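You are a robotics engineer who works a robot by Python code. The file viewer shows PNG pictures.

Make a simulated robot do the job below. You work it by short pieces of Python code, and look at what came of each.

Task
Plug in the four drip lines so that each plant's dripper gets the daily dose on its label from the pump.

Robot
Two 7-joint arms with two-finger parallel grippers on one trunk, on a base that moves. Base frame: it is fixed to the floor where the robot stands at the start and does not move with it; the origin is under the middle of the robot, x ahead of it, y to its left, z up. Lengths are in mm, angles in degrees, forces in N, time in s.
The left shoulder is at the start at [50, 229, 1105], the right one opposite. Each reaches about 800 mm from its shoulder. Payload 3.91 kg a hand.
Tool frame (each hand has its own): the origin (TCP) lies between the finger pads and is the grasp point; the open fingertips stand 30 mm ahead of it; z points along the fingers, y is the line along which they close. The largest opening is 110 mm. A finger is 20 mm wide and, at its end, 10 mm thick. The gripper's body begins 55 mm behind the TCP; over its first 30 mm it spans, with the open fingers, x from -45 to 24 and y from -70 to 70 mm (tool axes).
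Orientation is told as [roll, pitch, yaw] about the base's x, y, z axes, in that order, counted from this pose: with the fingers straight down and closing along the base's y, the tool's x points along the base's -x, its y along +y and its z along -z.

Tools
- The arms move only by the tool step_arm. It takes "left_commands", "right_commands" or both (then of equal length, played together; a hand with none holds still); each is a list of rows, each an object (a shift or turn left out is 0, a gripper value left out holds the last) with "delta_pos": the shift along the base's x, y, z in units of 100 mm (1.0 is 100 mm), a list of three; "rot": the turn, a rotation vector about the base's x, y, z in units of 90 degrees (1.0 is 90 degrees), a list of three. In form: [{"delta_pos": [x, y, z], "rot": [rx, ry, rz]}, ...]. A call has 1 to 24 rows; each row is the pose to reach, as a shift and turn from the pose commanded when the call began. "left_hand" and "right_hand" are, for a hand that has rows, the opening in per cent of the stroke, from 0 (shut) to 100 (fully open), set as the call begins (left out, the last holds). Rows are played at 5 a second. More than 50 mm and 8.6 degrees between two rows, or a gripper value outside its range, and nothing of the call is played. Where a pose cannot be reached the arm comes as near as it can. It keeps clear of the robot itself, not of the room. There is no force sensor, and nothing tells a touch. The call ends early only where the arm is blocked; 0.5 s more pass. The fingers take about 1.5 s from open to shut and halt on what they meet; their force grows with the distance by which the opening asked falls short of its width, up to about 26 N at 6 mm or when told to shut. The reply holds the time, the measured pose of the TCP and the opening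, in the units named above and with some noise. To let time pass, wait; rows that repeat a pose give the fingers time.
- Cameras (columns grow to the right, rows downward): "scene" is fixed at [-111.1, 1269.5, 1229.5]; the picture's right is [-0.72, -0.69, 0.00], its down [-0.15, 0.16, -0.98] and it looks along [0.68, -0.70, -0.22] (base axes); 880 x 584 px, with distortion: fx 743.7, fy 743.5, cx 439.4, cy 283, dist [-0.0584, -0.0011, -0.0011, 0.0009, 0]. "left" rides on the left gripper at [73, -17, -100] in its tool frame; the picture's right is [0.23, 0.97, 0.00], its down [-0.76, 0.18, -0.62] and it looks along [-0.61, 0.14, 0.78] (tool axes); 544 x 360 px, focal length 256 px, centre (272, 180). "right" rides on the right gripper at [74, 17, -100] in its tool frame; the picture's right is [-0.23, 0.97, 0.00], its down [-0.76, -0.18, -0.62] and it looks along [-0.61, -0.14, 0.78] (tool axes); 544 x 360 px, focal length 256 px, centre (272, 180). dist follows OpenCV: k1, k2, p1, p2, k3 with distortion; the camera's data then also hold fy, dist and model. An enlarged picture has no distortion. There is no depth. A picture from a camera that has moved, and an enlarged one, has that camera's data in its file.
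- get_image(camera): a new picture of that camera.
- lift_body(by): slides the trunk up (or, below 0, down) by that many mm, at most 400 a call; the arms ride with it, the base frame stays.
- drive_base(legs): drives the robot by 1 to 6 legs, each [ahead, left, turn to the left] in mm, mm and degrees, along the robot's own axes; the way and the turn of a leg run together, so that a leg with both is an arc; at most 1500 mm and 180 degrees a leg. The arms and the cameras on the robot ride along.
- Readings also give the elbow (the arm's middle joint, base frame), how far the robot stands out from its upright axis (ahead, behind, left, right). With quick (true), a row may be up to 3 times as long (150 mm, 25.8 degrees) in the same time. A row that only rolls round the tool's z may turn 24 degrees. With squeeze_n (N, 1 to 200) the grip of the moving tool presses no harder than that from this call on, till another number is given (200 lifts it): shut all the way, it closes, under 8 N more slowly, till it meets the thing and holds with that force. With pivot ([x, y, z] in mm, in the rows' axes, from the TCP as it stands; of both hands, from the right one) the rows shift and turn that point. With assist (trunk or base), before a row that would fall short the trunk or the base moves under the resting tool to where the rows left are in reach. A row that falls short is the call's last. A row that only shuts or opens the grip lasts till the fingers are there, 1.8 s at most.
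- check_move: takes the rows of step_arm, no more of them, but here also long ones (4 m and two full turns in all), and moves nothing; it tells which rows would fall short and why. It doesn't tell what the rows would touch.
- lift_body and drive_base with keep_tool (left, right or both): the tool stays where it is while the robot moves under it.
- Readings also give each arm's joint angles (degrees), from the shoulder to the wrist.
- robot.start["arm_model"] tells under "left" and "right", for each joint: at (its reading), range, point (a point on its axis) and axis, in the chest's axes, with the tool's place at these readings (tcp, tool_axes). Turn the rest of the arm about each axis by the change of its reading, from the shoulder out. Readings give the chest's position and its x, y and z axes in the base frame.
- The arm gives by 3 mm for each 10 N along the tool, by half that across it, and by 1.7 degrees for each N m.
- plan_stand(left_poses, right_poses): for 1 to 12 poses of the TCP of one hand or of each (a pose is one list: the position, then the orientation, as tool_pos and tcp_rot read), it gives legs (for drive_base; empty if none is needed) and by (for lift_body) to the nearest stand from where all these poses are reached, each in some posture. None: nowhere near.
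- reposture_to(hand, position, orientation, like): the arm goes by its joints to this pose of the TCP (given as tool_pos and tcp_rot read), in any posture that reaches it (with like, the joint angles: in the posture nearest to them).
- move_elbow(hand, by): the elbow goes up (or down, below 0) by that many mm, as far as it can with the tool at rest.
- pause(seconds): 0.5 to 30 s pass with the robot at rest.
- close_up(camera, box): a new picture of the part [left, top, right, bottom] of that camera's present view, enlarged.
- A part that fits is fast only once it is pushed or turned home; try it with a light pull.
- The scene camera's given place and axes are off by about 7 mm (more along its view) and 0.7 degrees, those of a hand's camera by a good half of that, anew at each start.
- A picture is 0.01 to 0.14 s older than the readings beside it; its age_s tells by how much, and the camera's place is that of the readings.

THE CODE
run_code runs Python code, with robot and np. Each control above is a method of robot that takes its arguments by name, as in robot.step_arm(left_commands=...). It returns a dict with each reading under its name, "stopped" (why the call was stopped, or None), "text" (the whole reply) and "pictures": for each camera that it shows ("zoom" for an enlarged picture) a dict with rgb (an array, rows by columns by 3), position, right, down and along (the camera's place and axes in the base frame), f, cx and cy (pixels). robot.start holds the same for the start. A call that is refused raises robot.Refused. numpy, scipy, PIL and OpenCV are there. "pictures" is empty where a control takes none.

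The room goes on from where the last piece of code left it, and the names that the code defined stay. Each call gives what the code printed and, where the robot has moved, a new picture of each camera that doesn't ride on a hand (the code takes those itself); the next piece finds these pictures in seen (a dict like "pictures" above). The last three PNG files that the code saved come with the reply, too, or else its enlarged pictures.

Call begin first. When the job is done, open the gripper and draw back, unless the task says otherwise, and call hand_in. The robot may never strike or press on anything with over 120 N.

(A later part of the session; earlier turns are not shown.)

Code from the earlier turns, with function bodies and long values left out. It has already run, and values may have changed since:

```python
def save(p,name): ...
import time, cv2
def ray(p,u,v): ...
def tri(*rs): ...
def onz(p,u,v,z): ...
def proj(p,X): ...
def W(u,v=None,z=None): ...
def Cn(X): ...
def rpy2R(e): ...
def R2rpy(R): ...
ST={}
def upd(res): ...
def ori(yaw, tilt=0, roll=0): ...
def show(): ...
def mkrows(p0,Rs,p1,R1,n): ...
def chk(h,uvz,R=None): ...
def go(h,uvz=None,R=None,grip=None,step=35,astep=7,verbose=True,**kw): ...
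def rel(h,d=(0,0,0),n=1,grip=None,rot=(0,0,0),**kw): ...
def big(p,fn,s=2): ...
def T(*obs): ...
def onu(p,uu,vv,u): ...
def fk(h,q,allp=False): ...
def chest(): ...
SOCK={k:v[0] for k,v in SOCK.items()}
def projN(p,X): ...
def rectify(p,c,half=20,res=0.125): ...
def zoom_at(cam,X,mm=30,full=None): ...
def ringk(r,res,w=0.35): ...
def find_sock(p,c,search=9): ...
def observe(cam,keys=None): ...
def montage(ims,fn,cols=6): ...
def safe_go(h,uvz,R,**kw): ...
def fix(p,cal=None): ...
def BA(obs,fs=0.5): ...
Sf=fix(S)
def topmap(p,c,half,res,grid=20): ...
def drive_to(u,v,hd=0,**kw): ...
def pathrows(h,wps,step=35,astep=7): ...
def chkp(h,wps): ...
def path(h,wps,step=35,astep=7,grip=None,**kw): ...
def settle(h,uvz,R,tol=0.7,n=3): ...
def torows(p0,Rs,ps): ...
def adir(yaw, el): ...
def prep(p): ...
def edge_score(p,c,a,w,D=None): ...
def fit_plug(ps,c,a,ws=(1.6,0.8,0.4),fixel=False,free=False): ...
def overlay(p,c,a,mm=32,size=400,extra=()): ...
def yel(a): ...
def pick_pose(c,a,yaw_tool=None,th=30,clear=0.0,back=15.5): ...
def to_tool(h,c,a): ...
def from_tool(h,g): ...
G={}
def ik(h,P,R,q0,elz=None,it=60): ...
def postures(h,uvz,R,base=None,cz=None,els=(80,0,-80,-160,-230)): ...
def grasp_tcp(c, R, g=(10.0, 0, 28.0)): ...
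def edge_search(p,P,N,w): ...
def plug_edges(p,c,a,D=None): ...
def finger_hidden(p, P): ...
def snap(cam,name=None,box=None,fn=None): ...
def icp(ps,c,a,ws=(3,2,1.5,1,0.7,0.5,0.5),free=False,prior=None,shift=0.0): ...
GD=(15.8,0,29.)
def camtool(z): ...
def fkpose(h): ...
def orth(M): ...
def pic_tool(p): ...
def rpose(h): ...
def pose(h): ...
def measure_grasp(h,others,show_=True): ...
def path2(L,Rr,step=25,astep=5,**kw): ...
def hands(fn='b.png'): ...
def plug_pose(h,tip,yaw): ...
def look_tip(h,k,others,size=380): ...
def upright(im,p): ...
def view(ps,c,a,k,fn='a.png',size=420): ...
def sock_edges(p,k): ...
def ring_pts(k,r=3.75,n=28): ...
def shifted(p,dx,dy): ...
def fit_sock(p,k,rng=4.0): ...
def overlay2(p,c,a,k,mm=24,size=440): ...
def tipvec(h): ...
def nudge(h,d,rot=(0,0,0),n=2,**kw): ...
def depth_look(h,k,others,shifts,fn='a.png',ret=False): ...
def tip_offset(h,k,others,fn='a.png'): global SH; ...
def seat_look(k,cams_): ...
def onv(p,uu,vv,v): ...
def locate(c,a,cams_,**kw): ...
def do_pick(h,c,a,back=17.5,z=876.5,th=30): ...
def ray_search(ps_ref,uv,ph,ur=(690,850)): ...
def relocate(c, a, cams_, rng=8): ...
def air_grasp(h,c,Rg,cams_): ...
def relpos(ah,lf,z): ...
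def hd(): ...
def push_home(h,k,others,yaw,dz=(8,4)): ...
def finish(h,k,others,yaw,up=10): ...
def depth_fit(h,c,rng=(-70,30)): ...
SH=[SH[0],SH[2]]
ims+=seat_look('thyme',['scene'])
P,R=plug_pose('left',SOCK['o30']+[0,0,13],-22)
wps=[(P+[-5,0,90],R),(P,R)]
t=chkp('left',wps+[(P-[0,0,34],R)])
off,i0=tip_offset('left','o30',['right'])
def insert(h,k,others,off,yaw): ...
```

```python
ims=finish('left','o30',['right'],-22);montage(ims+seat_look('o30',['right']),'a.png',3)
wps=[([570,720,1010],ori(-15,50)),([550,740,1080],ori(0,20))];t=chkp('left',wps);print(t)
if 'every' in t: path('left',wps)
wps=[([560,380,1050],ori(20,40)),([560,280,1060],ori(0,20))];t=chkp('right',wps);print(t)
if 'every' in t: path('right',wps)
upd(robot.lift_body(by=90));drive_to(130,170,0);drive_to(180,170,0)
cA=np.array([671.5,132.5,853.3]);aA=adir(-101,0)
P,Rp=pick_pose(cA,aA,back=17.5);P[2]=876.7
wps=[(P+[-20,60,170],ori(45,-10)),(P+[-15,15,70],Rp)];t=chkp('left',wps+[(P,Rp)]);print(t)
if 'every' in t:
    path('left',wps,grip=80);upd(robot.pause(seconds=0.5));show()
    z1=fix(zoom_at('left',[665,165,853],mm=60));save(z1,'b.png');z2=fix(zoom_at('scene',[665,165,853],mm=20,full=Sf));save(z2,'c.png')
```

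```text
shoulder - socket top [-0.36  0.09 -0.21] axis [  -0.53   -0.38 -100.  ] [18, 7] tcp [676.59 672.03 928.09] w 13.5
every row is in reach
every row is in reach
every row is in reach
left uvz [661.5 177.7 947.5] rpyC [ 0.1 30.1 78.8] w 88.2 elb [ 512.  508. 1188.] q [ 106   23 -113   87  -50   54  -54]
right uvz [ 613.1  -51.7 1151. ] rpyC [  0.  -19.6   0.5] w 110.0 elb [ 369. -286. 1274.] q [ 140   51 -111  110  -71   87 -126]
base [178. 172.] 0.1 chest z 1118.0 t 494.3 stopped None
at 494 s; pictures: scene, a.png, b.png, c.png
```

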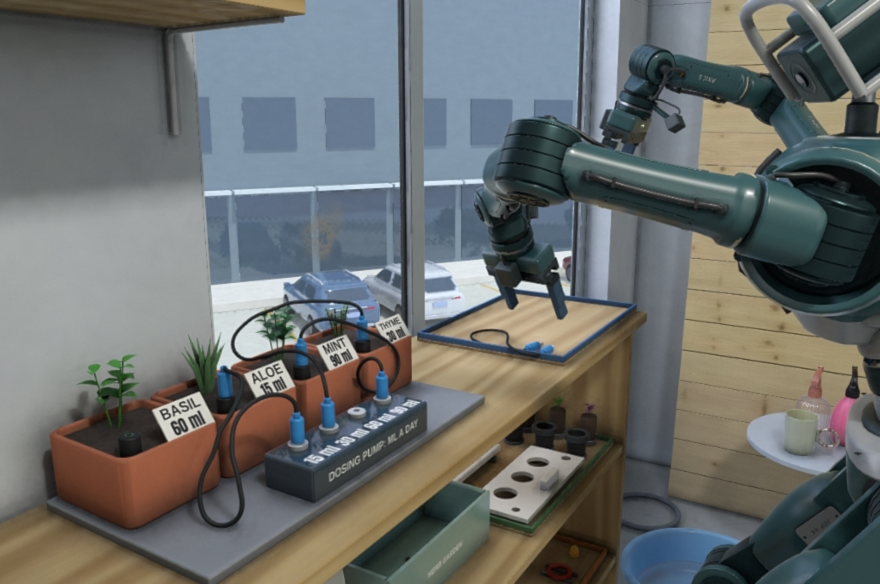

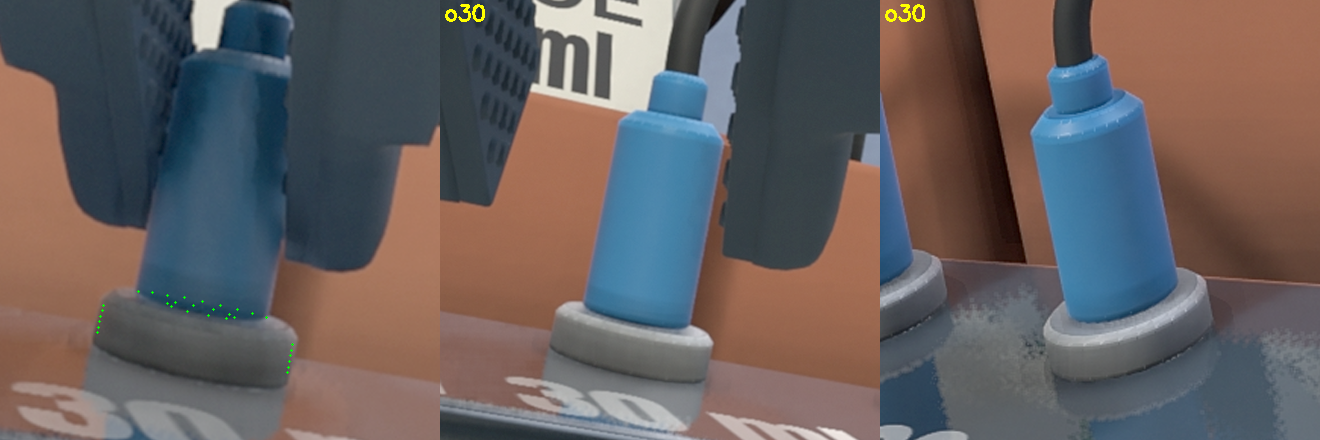

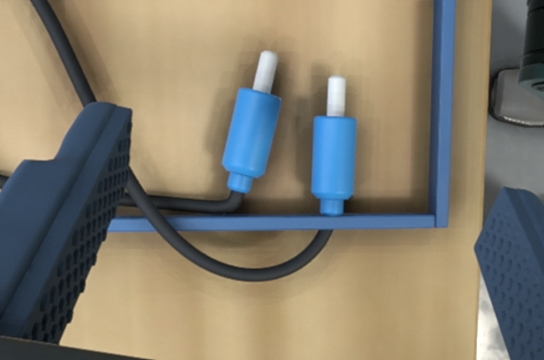

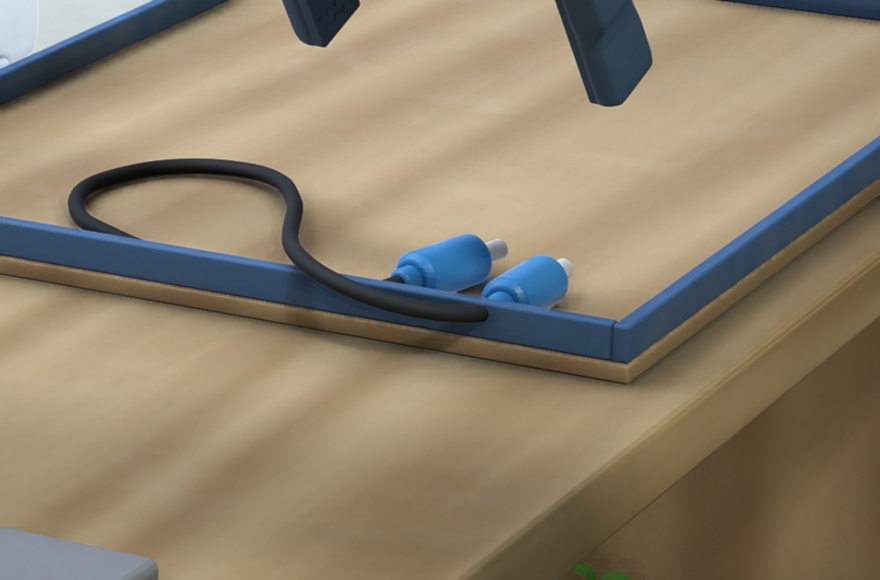

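```python
cA,aA,i0=locate(np.array([645,139.5,853.3]),adir(-91,0),['left'],prior=lambda cc,aa:np.array([(cc[2]-853.3)/0.5]))
P,Rp=pick_pose(cA,aA,back=17);P[2]=876.3
go('left',P+[0,0,45],Rp,grip=19,step=15);upd(robot.pause(seconds=0.7))
cA,aA,i0=locate(cA,aA,['left'],prior=lambda cc,aa:np.array([(cc[2]-853.3)/0.5]))
P,Rp=pick_pose(cA,aA,back=17);P[2]=876.3
for dz in(18,7):
    rel('left',P+[-0.5,0,dz]-Cn(pose('left')[0]),n=3);upd(robot.pause(seconds=0.5))
    cA,aA,i1=locate(cA,aA,['left'],prior=lambda cc,aa:np.array([(cc[2]-853.3)/0.5]));P,_=pick_pose(cA,aA,back=17);P[2]=876.3
rel('left',P+[-0.5,0,0]-Cn(pose('left')[0]),n=3);upd(robot.pause(seconds=0.5))
cA,aA,i2=locate(cA,aA,['left']);g=to_tool('left',cA,aA);print(g,Cn(pose('left')[0]));montage(i0+i1+i2,'a.png',3)
if abs(g[0][1])<3:
    rel('left',grip=0);upd(robot.pause(seconds=0.5));G['left']=(g[0]*[1,0,1]+[0,0.7,0],g[1]*[1,0,1]/np.linalg.norm(g[1]*[1,0,1]))
    rel('left',[0,0,9],n=5);upd(robot.pause(seconds=0.5));show()
    z2=fix(zoom_at('scene',[665,165,853],mm=20,full=Sf));save(z2,'c.png')
```

```text
plug [643.58 143.41 853.27] [-92.3  -0.8] [76]
plug [642.41 141.82 853.22] [-92.3  -1. ] [68]
plug [641.09 141.63 852.66] [-91.8   3.1] [64]
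plug [641.77 142.48 853.6 ] [-92.3  -1.3] [71]
plug [642.44 143.22 852.88] [-91.2  -1.6] [70]
(array([12.79, -1.3 , 33.49]), array([ 0.85, -0.02,  0.52])) [642.19 171.08 875.48]
left uvz [641.7 170.8 882.6] rpyC [ 0.1 30.  88. ] w 13.3 elb [ 515.  507. 1180.] q [ 104   22 -122   94  -57   38  -41]
right uvz [ 613.3  -51.6 1151. ] rpyC [  0.  -19.6   0.5] w 110.0 elb [ 372. -288. 1277.] q [ 140   52 -111  111  -71   87 -125]
base [178. 172.] 0.1 chest z 1120.4 t 503.4 stopped None
at 504 s; pictures: scene, a.png, c.png
```

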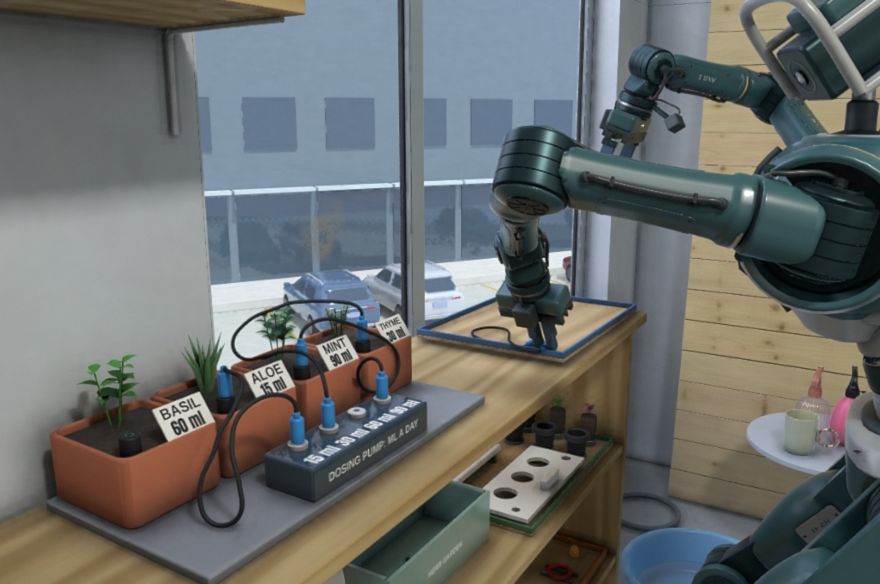

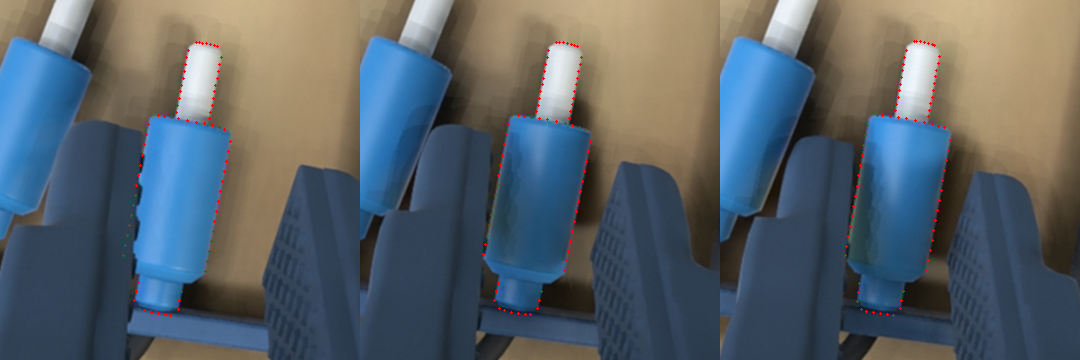

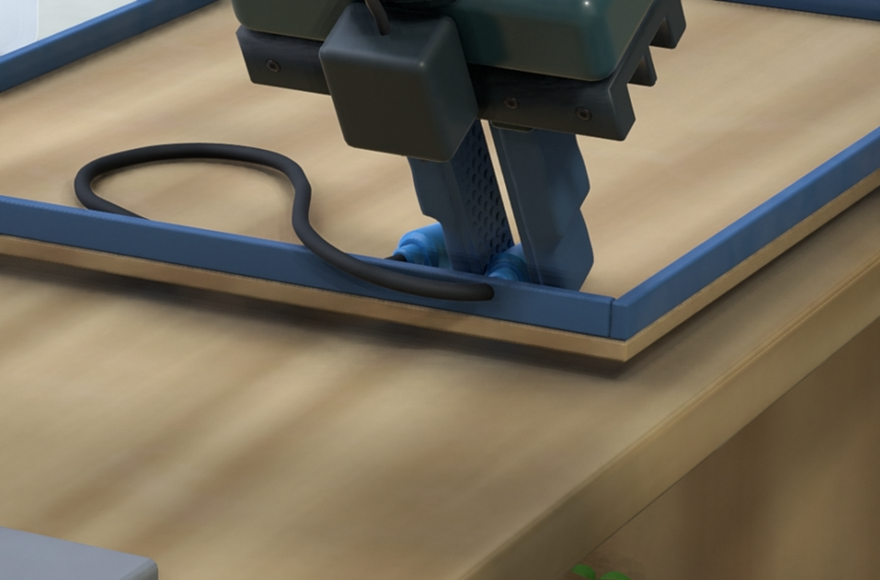

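```python
rel('left',[0,0,-7.5],n=5);upd(robot.pause(seconds=0.5))
Rh=ori(-90,-30)
wps=[([630,-30,1060],ori(-50,-5)),([655,60,950],Rh),([655,72,895],Rh)];t=chkp('right',wps+[([655,72,872],Rh)]);print(t)
if 'every' in t:
    path('right',wps,grip=8,step=25);print(settle('right',[655,72,895],Rh,n=2))
    z0=Cn(pose('right')[0])[2];rel('right',[0,0,874.5-z0],n=8);upd(robot.pause(seconds=0.5));show()
    z2=fix(zoom_at('scene',[665,165,853],mm=20,full=Sf));save(z2,'c.png');z1=fix(zoom_at('right',[650,140,853],mm=50));save(z1,'b.png')
```

```text
every row is in reach
[-1.42 -0.38  0.99]
left uvz [643.6 169.9 877.4] rpyC [ 0.  30.  87.9] w 13.3 elb [ 517.  501. 1173.] q [ 103   22 -122   94  -57   38  -41]
right uvz [655.1  73.5 878.1] rpyC [  0.2  30.3 -90.2] w 9.7 elb [ 482. -232. 1170.] q [ 104   38 -124   98  -56   41  -51]
base [178. 172.] 0.1 chest z 1119.3 t 513.4 stopped None
at 513 s; pictures: scene, c.png, b.png
```

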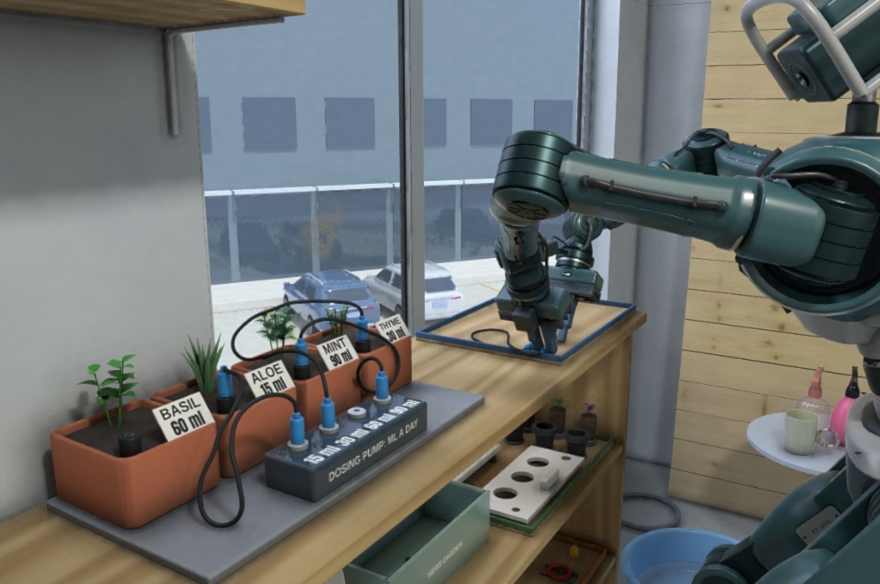

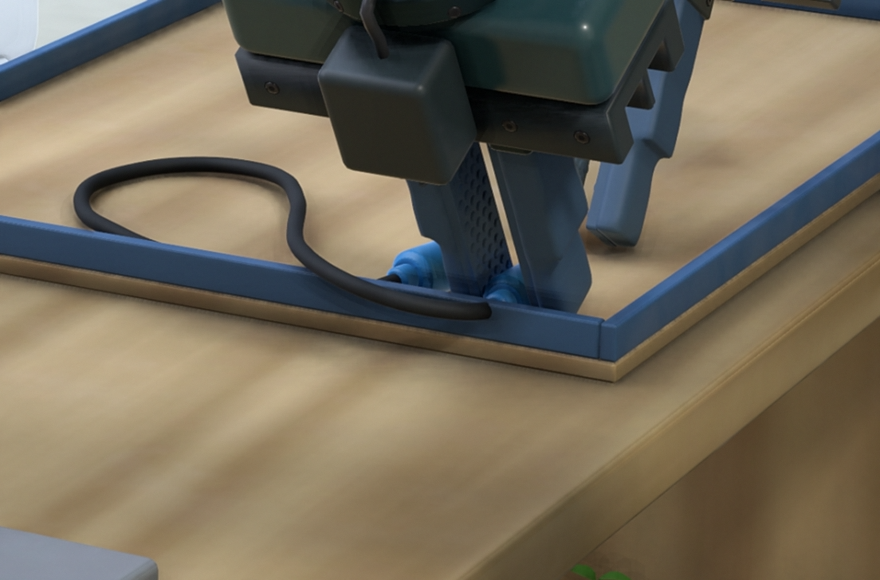

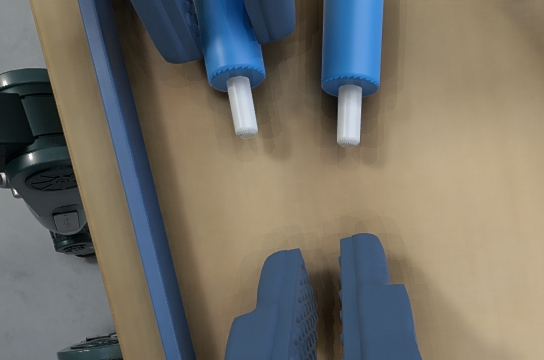

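```python
ims=[]
for i in range(3):
    rel('left',[0,0,4],n=4);upd(robot.pause(seconds=0.8));print(Cn(pose('left')[0]),Cn(pose('right')[0]),ST['left_gripper_width'])
    z2=fix(zoom_at('scene',[655,170,853],mm=20,full=Sf));ims.append(z2['rgb'][130:450,250:750])
montage(ims,'c.png',3);z1=fix(zoom_at('left',[643,160,860],mm=40));save(z1,'b.png')
```

```text
[642.57 170.92 882.72] [655.04  73.53 878.08] 13.3
[643.33 169.96 884.67] [655.06  73.56 878.09] 13.3
[643.17 172.08 889.08] [655.06  73.56 878.09] 13.3
at 519 s; pictures: scene, c.png, b.png
```

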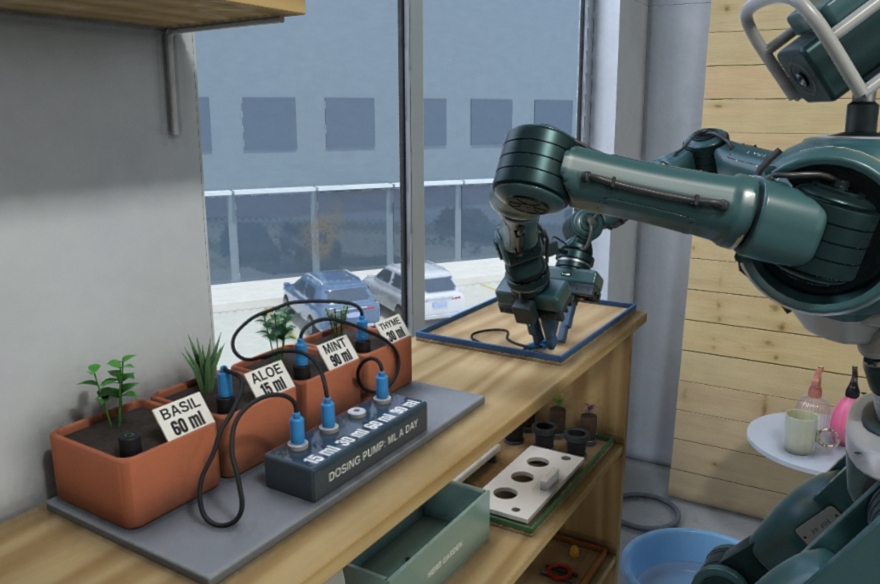

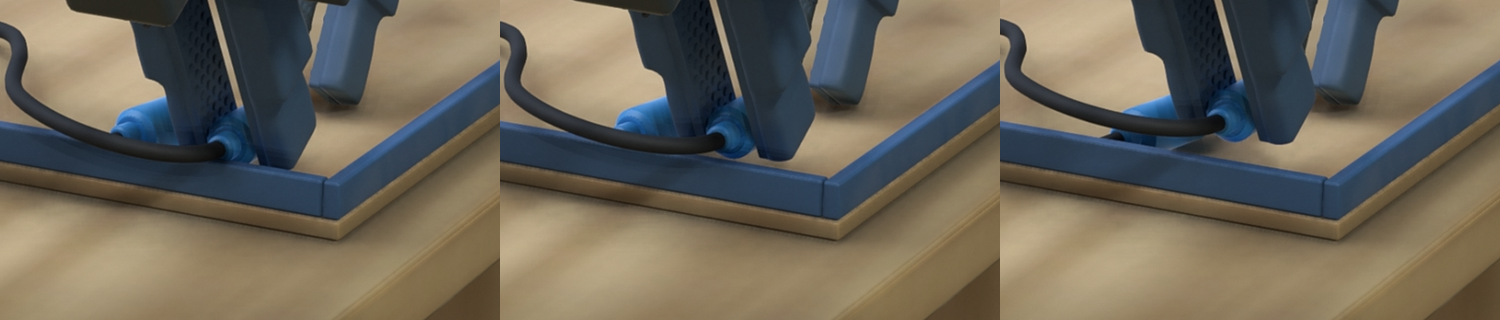

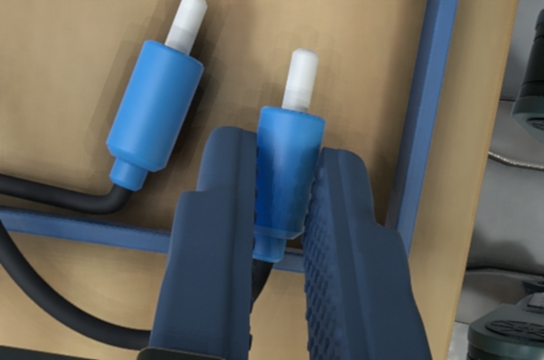

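```python
rel('left',[0,0,25],n=5);upd(robot.pause(seconds=0.5));G['left'],i0=measure_grasp('left',[])
wps=[([655,55,930],Rh),([620,-120,1030],ori(-50,0)),([590,-130,1040],ori(10,35))];t=chkp('right',wps);print(t)
if 'every' in t: path('right',wps,grip=70)
wps=[([680,140,1080],ori(70,-18)),([680,130,1200],ori(30,15)),([650,140,1320],ori(-5,50)),([640,150,1335],ori(-15,60))];t=chkp('left',wps);print(t)
if 'every' in t:
    path('left',wps[:1],step=15);snap('scene',box=[380,60,700,380],fn='a.png');path('left',wps[1:],step=15,astep=4);upd(robot.pause(seconds=10));show();s2=fix(snap('scene',box=[400,150,640,350],fn='b.png'))
```

```text
shifts [[-0.0, 0.0]]
left shoulder [12.33  0.73 35.28] axis [86.77  0.27 49.7 ] tip [24.39  0.76 42.19] angle 60.2 [46]
every row is in reach
every row is in reach
left uvz [ 640.5  151.4 1333.3] rpyC [  0.3 -59.8 -15.2] w 13.3 elb [ 382.  476. 1379.] q [ 150   17 -101   93  -86   66 -113]
right uvz [ 589.2 -133.  1034.5] rpyC [  0.1 -35.5   9.9] w 76.8 elb [ 268. -363. 1145.] q [ 135   84 -121  134 -100   70 -138]
base [178. 172.] 0.1 chest z 1119.3 t 545.2 stopped None
at 545 s; pictures: scene, a.png, b.png
```

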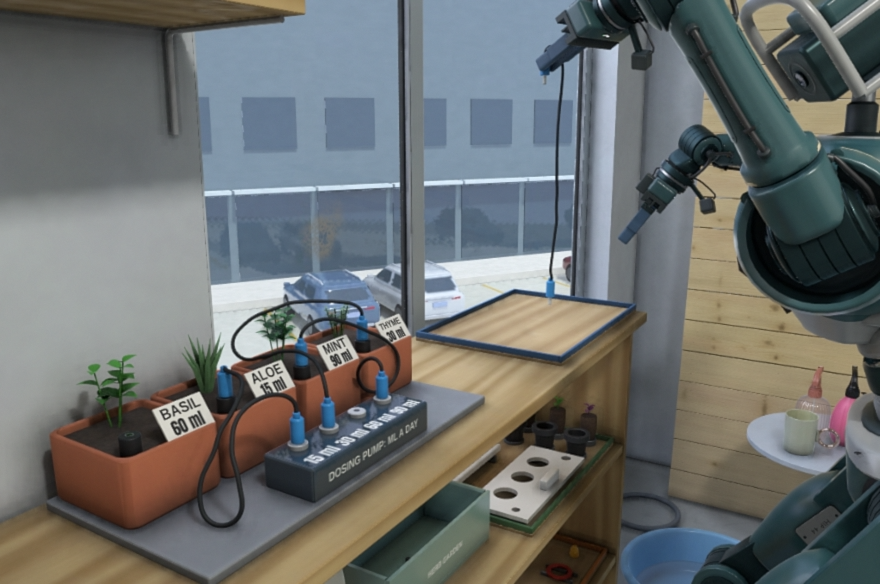

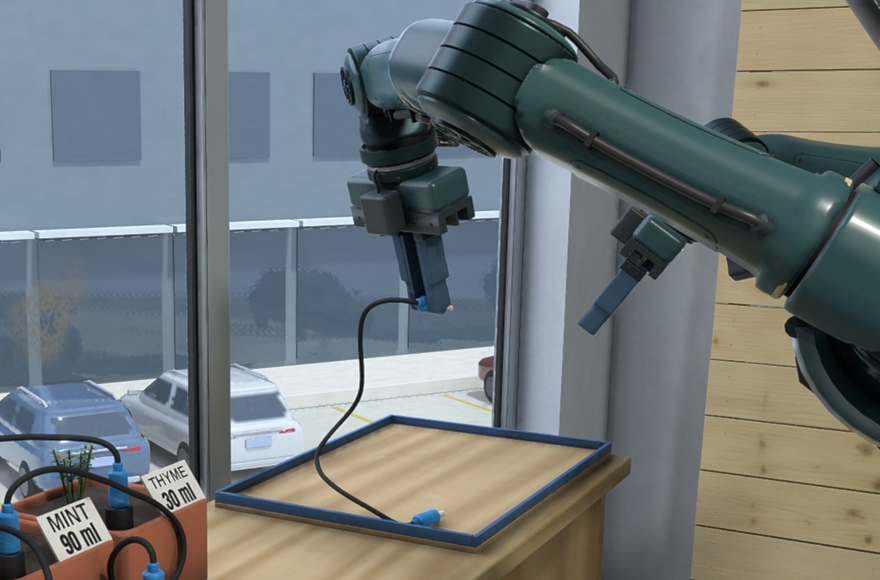

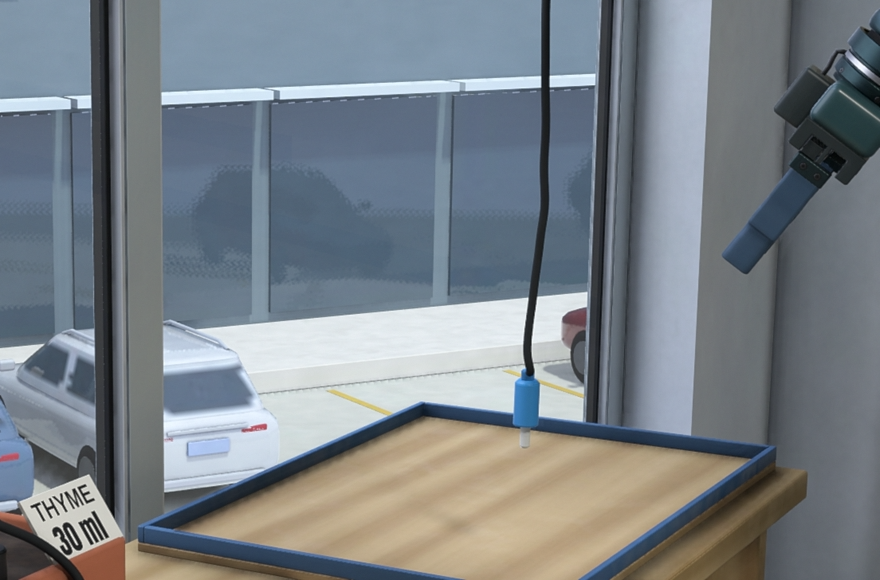

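```python
c0=onu(s2,525,428,655);print(c0)
Rg=ori(45,60);Pg=grasp_tcp(c0,Rg,GD);ap=adir(45,0)
wps=[(Pg-ap*110+[30,-20,40],ori(35,52)),(Pg-ap*90+[0,0,5],Rg)];t=chkp('right',wps+[(Pg,Rg)]);print(t)
if 'every' in t:
    path('right',wps,grip=80);upd(robot.pause(seconds=2));show()
    ph=fix(snap('right',box=[100,0,440,225]));c0=ray_search(s2,(525,428),ph,(610,720));print(c0)
    c1,a1,ims=relocate(c0,np.array([0,0,-1.]),['right','scene']);montage(ims+[cv2.resize(ph['rgb'][:,92:452],(360,360))],'a.png',3)
```

```text
[655.   120.76 937.29]
every row is in reach
left uvz [ 640.5  151.3 1333.3] rpyC [  0.3 -59.8 -15.2] w 13.3 elb [ 382.  476. 1379.] q [ 150   17 -101   93  -86   66 -113]
right uvz [578.8  47.  971.3] rpyC [ -0.3 -59.6  45. ] w 87.9 elb [ 355. -339. 1139.] q [ 104   69 -118  142 -152   31 -118]
base [178. 172.] 0.1 chest z 1119.3 t 549.2 stopped None
[661.   106.29 935.53]
shifts [[-0.2, -0.0], [1.2, 0.2]]
plug [661.97 106.4  935.7 ] [ -0.4 -89. ] [72, 65]
at 549 s; pictures: scene, a.png
```

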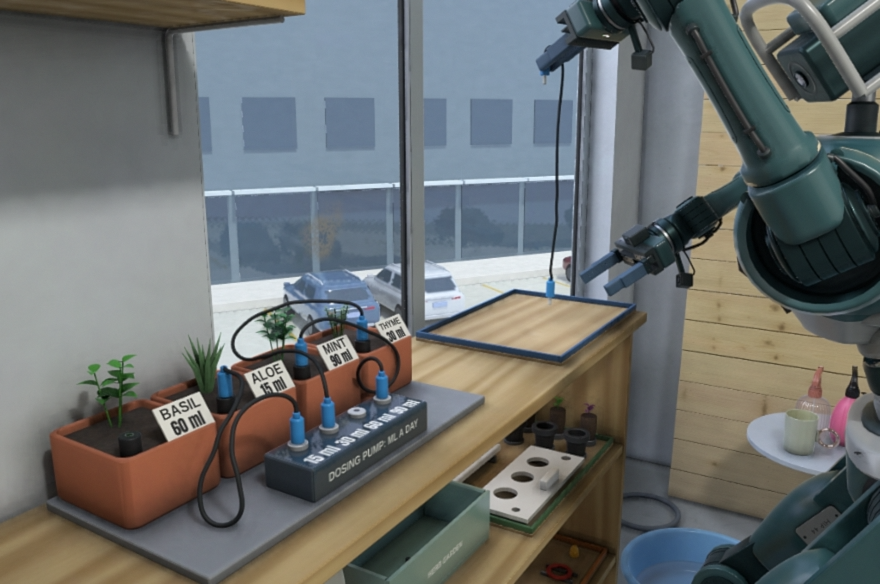

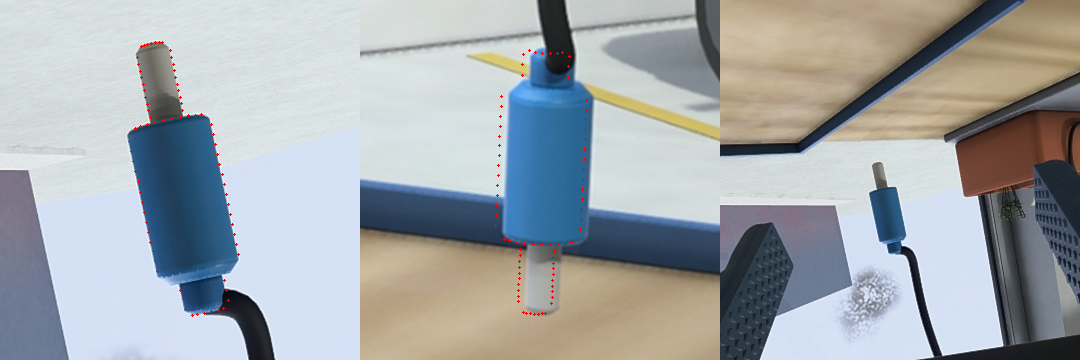

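```python
GD=(15.0,0,28.6)
ims=air_grasp('right',c1,Rg,['right','scene']);montage(ims,'a.png',3)
if 12<ST['right_gripper_width']<15:
    ok=path2((relpos(490,90,1290),ori(-20,60)),(relpos(490,-90,1100),ori(40,60)),step=15)
    ok=ok and path2((relpos(530,120,1200),ori(-25,60)),(relpos(510,-110,1220),ori(28,55)),step=15)
    if ok:
        drive_to(100,180,0);upd(robot.lift_body(by=-95));l_,r_=hands('c.png');drive_to(100,715,0);drive_to(125,720,0)
    show();l_,r_=hands()
```

```text
shifts [[0.1, -0.0], [0.6, 0.1]]
plug [661.22 106.52 934.35] [  4.1 -89.1] [73, 46]
plug [662.35 106.93 934.47] [-109.1  -89.1] [74]
in tool (array([15.15,  1.54, 29.92]), array([ 0.87, -0.01,  0.49]))
width 13.7
shifts [[-0.0, 0.0]]
right shoulder [15.05  0.38 30.18] axis [87.5   0.22 48.42] tip [27.21  0.41 36.91] angle 61.0 [50]
left uvz [ 653.4  846.8 1107.1] rpyC [  0.  -59.9 -24.9] w 13.3 elb [ 333. 1167. 1176.] q [ 134   47 -110  111 -101   46 -128]
right uvz [ 634.4  614.9 1124.8] rpyC [  0.3 -55.1  27.9] w 13.7 elb [ 347.  286. 1180.] q [ 134   46 -104  109  -91   54 -136]
base [124. 719.] 0.5 chest z 1025.6 t 571.7 stopped None
at 573 s; pictures: scene, a.png, c.png, b.png
```

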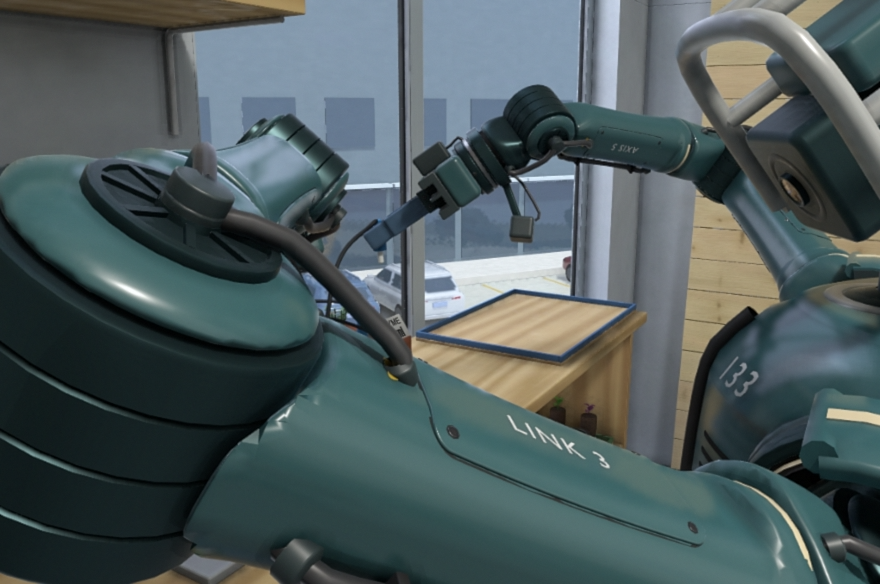

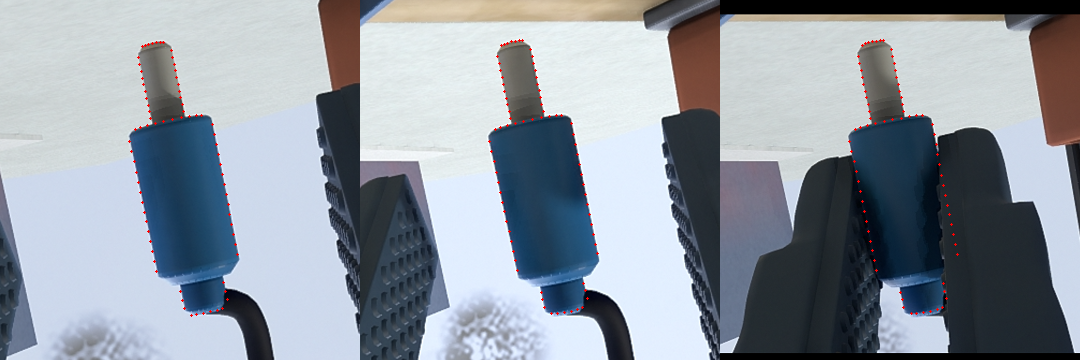

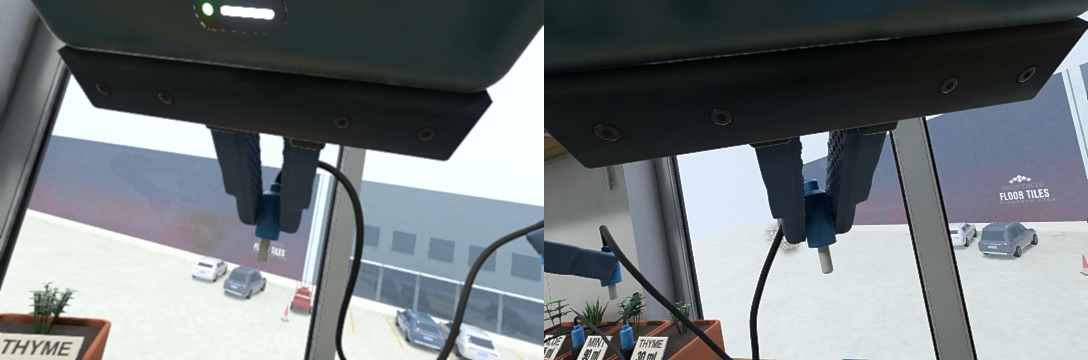

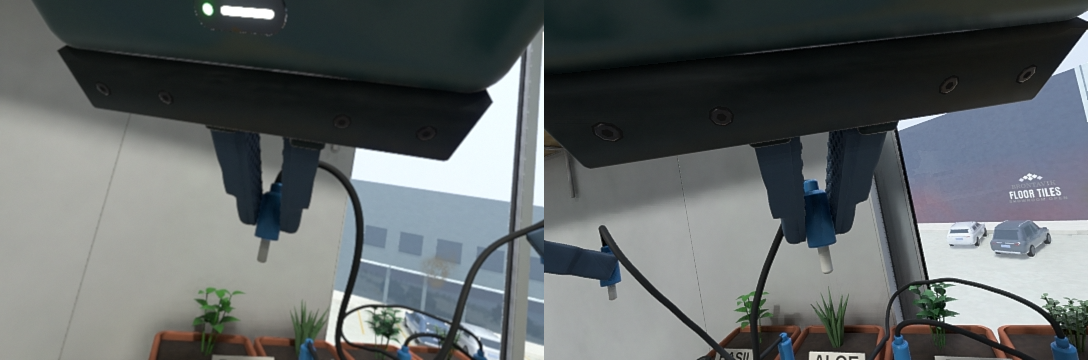

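```python
G['left'],_=measure_grasp('left',[])
P,R=plug_pose('left',SOCK['basil']+[0,0,60],-22)
if path2((P,R),([620,635,1150],ori(36,45)),step=15):
    P,R=plug_pose('left',SOCK['basil']+[0,0,12],-22);go('left',P,R,step=8);upd(robot.pause(seconds=0.7));show();l_,r_=hands()
    off,i0=tip_offset('left','basil',['right'])
```

```text
shifts [[-0.1, 0.1]]
left shoulder [12.28  0.99 35.85] axis [87.36  0.91 48.66] tip [24.42  1.12 42.61] angle 60.9 [48]
left uvz [754.1 868.  995.2] rpyC [ -0.9 -60.7 -21.4] w 13.3 elb [ 392. 1145. 1125.] q [ 116   42 -114   97 -118   33 -124]
right uvz [ 621.3  633.1 1149.3] rpyC [  0.  -45.1  36. ] w 13.7 elb [ 359.  310. 1195.] q [ 134   40  -98   99  -74   64 -152]
base [124. 719.] 0.5 chest z 1026.3 t 577.3 stopped None
tip - hole [ 0.67 -3.23 11.96] axis [  1.43  -0.03 -99.99] [26, 33] shifts [[1.2, 0.4], [-1.2, 4.0]]
at 577 s; pictures: scene, b.png, a.png
```

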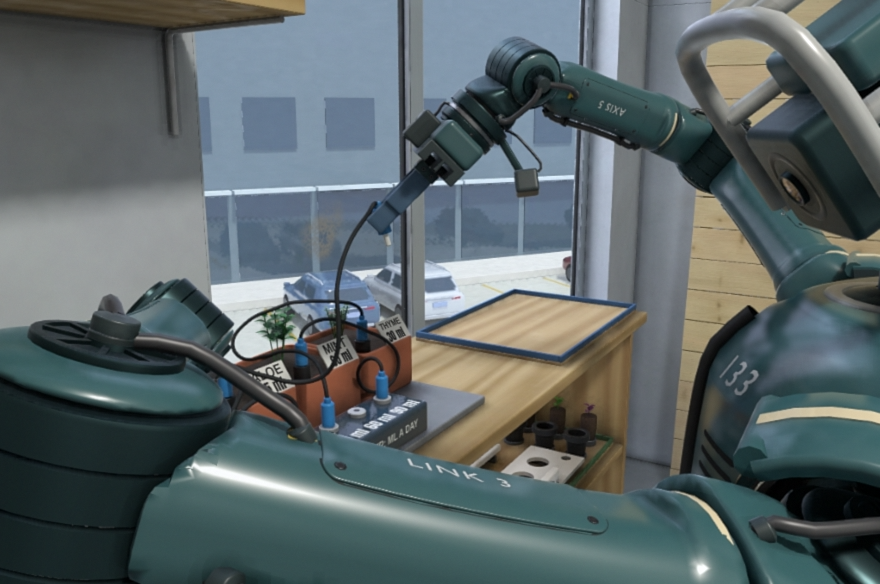

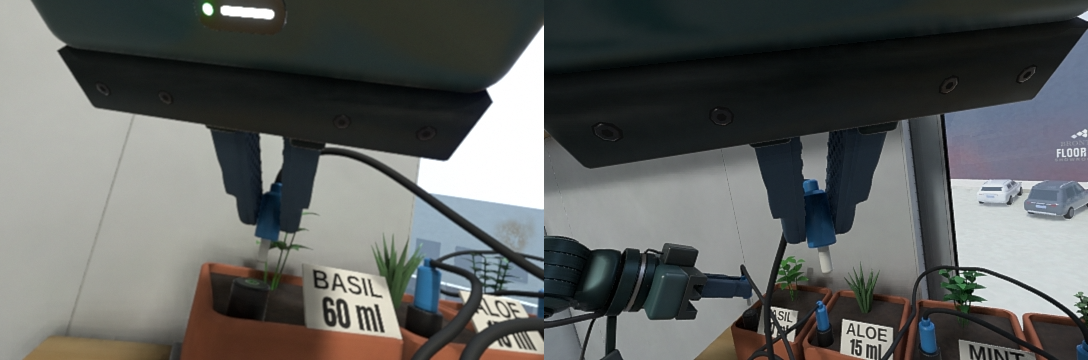

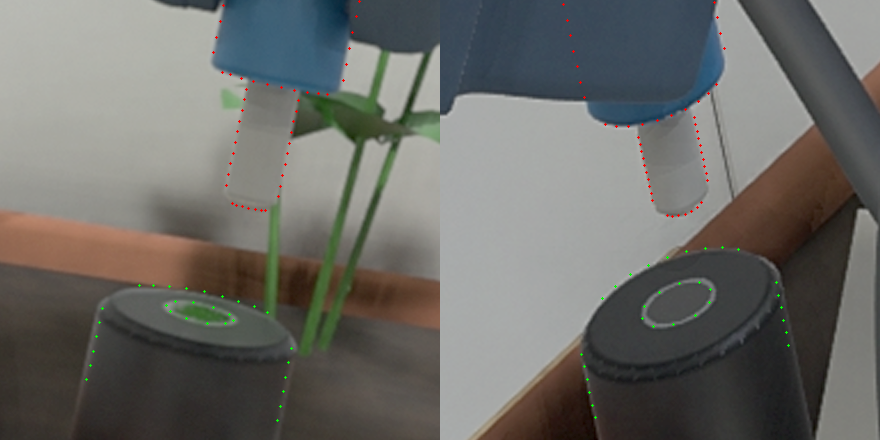

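```python
_fs=fit_sock
def fit_sock(p,k,rng=None):
    if rng is not None: return _fs(p,k,rng)
    q,s1=_fs(p,k,4.0)
    if np.abs(s1).max()>2.5:
        q,s2_=_fs(q,k,3.0);s1=s1+s2_
    return q,s1
off,i0=tip_offset('left','basil',['right'],fn='b.png')
insert('left','basil',['right'],off,-22)
```

```text
tip - hole [ 0.67 -3.22 11.94] axis [  1.28   0.06 -99.99] [26, 35] shifts [[1.2, 0.4], [-1.2, 4.0]]
tip - hole [-0.72 -1.73  4.19] axis [  2.02  -0.3  -99.98] [34, 36] shifts [[2.4, -1.5], [-1.2, 4.1]]
tip - hole [0.61 0.34 2.79] axis [  1.98  -0.12 -99.98] [31, 34] shifts [[2.0, 0.1], [-1.2, 4.1]]
shoulder - socket top [-1.01 -0.98  9.36] axis [ -1.09  -3.99 -99.91] [21, 15] tcp [753.62 871.   977.46] w 13.3
at 583 s; pictures: scene, b.png, a.png
```

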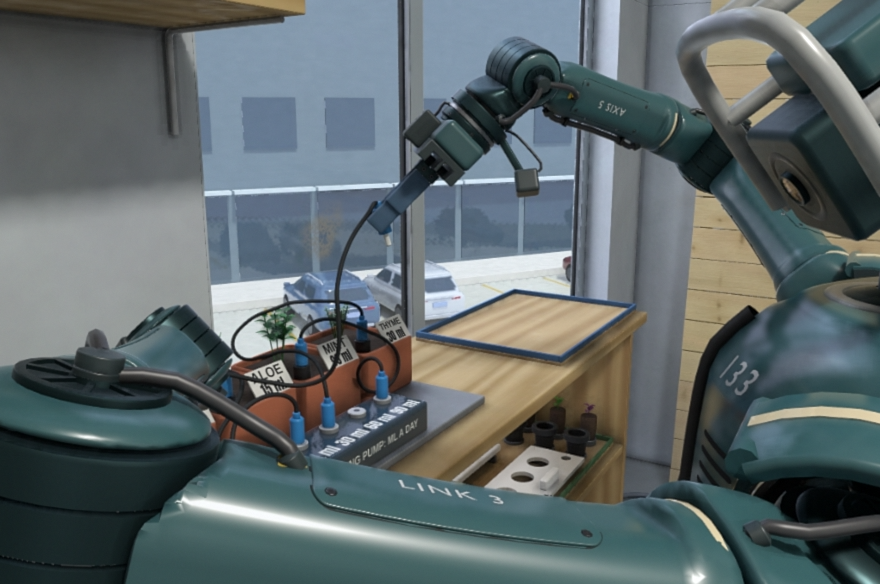

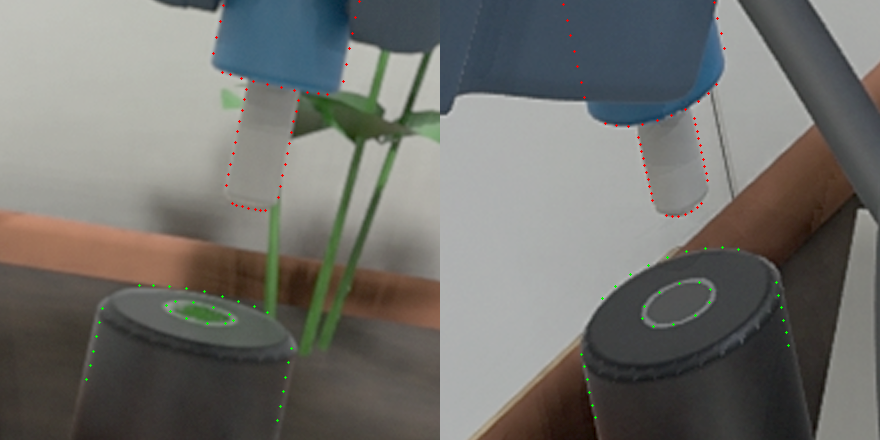

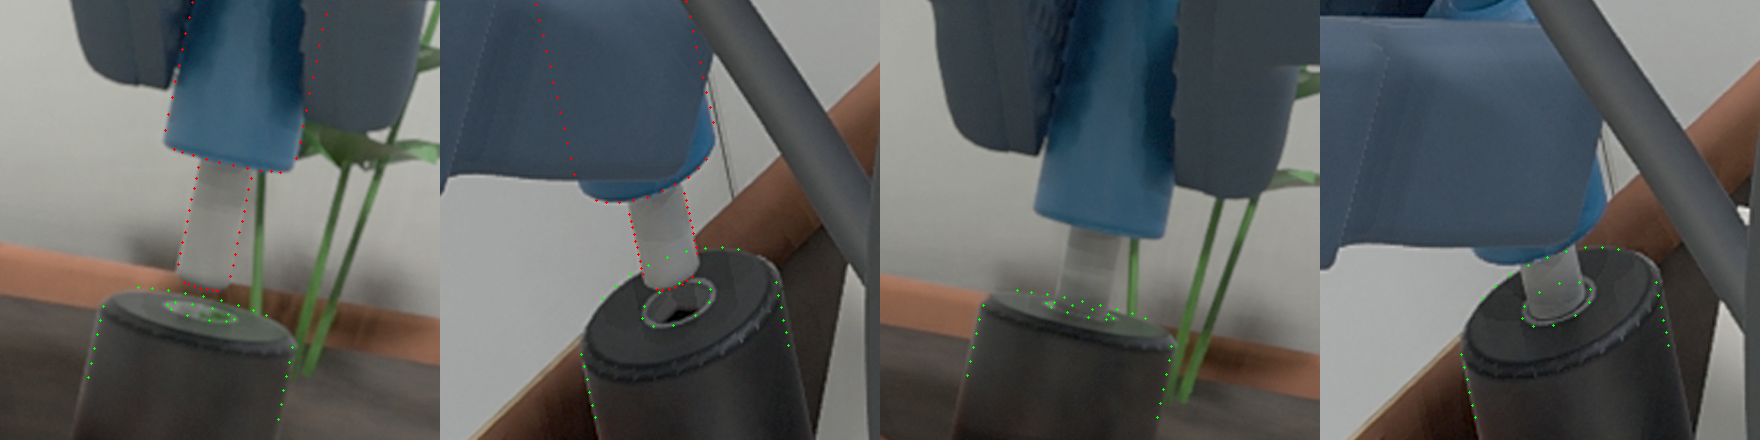

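```python
nudge('left',[0,-0.5,0],n=1);push_home('left','basil',['right'],-22)
```

```text
shoulder - socket top [-0.03 -0.26  4.37] axis [   0.77   -0.39 -100.  ] [24, 5] tcp [754.2  871.46 971.81] w 13.3
shoulder - socket top [ 1.12 -0.5   1.76] axis [  3.86  -1.35 -99.92] [21, 4] tcp [754.64 871.05 970.03] w 13.3
at 586 s; pictures: scene, b.png
```

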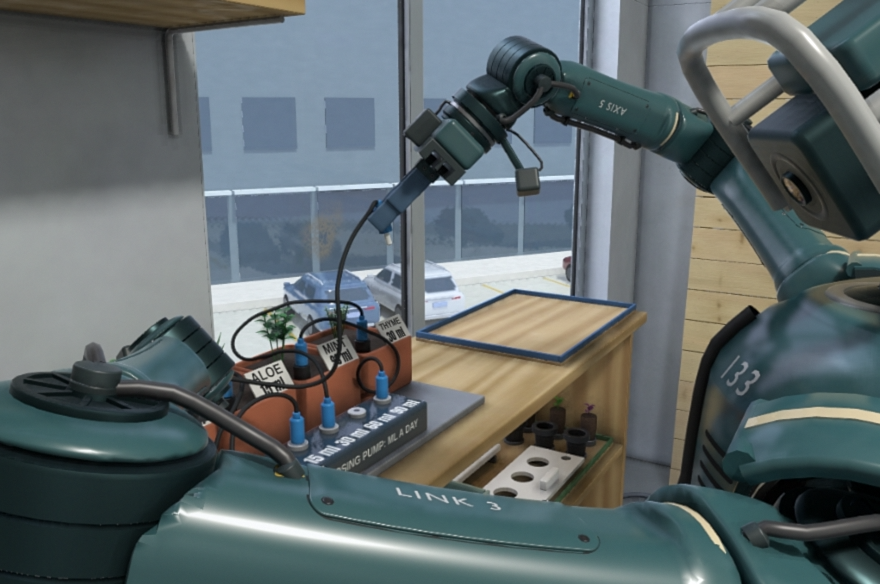

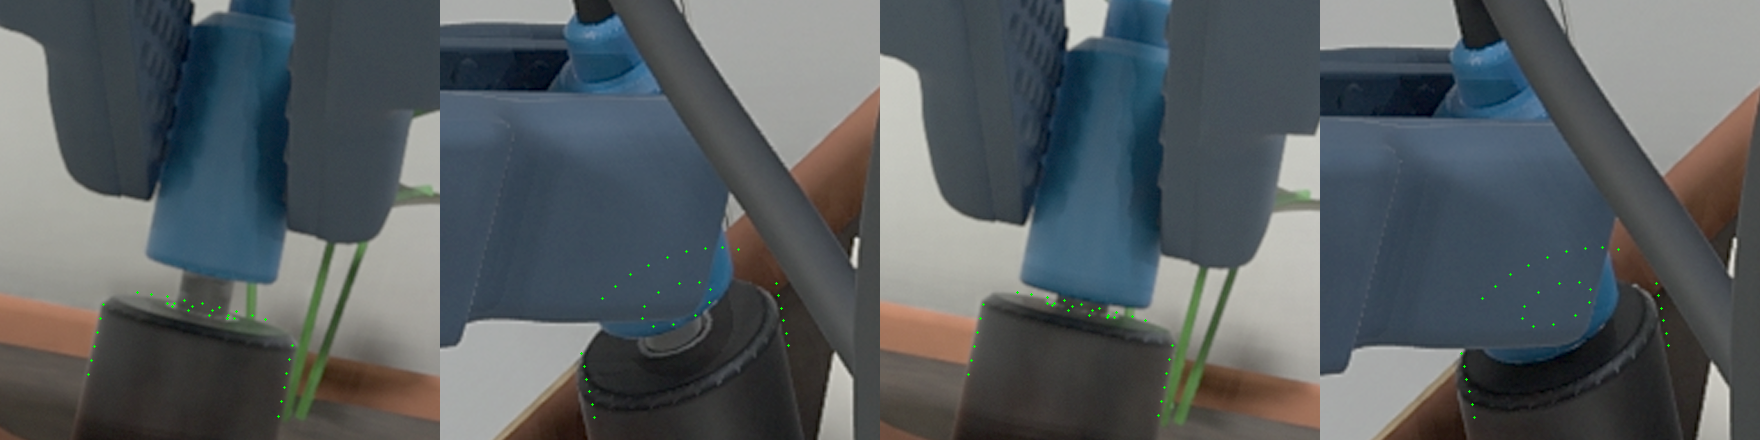

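```python
push_home('left','basil',['right'],-22,dz=(2.5,))
```

```text
shoulder - socket top [-1.21  0.11 -0.03] axis [ -3.19   0.68 -99.95] [12, 4] tcp [754.44 871.86 967.68] w 13.3
at 588 s; pictures: scene, b.png
```

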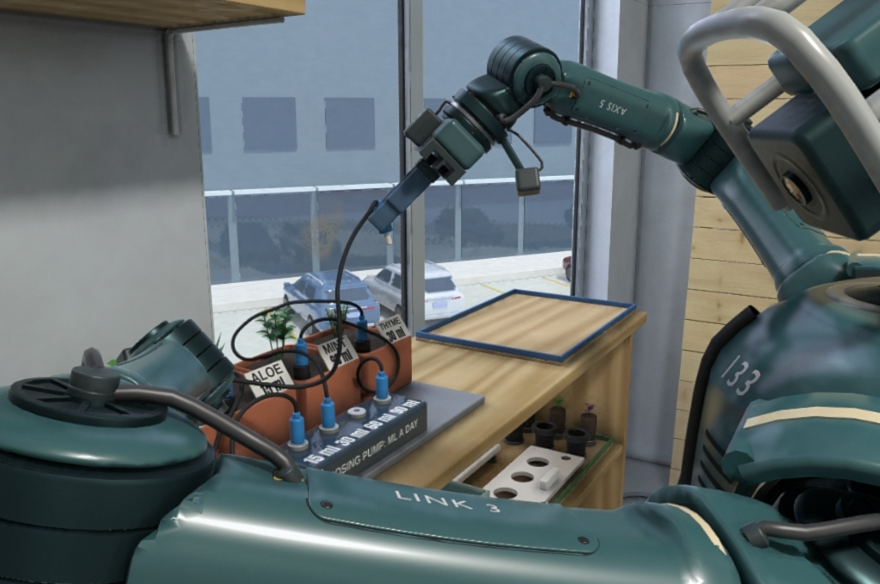

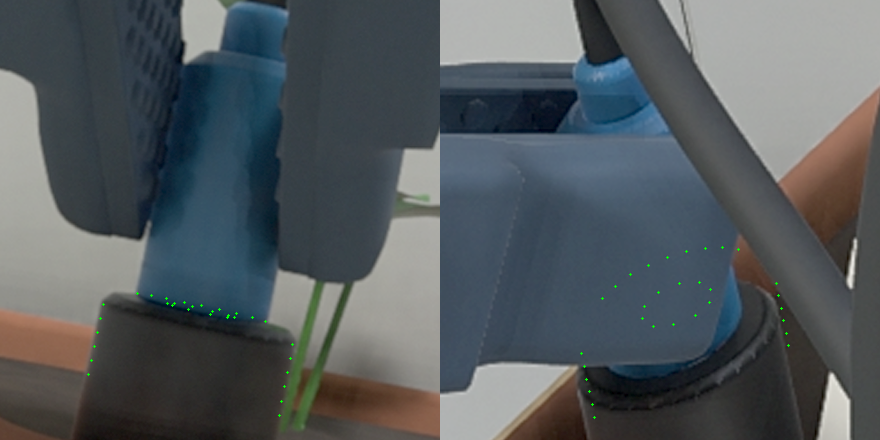

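```python
nudge('left',[0,0,2.2],n=2)
ims=finish('left','basil',['right'],-22,up=3);montage(ims,'c.png',2)
wps=[([630,900,1000],ori(-22,56)),([570,810,1020],ori(-36,48))];t=chkp('left',wps);print(t)
if 'every' in t: path('left',wps,grip=21,step=20);rel('left',grip=100)
G['right'],_=measure_grasp('right',[])
P,R=plug_pose('right',SOCK['o60']+[0,0,45],22)
wps=[(P+[-30,-10,50],R),(P,R)];t=chkp('right',wps+[(P-[0,0,66],R)]);print(t)
if 'every' in t: path('right',wps,step=12)
upd(robot.pause(seconds=0.7));show();l_,r_=hands()
```

```text
shoulder - socket top [-4.15  0.82  0.68] axis [ -1.33   0.21 -99.99] [13, 3] tcp [753.3  872.37 968.56] w 13.3
every row is in reach
shifts [[-0.0, -0.1]]
right shoulder [14.61  0.46 29.81] axis [82.76 -0.87 56.13] tip [26.12  0.34 37.61] angle 55.9 [46]
every row is in reach
left uvz [ 569.5  812.9 1018.1] rpyC [  0.9 -47.8 -36.6] w 109.5 elb [ 338. 1172. 1162.] q [ 131   48 -110  126  -97   49 -130]
right uvz [671.8 609.5 987.9] rpyC [  0.7 -55.8  21.6] w 13.7 elb [ 384.  288. 1133.] q [ 120   45 -113  115 -122   46 -113]
base [124. 719.] 0.5 chest z 1024.2 t 603.3 stopped None
at 603 s; pictures: scene, c.png, b.png
```

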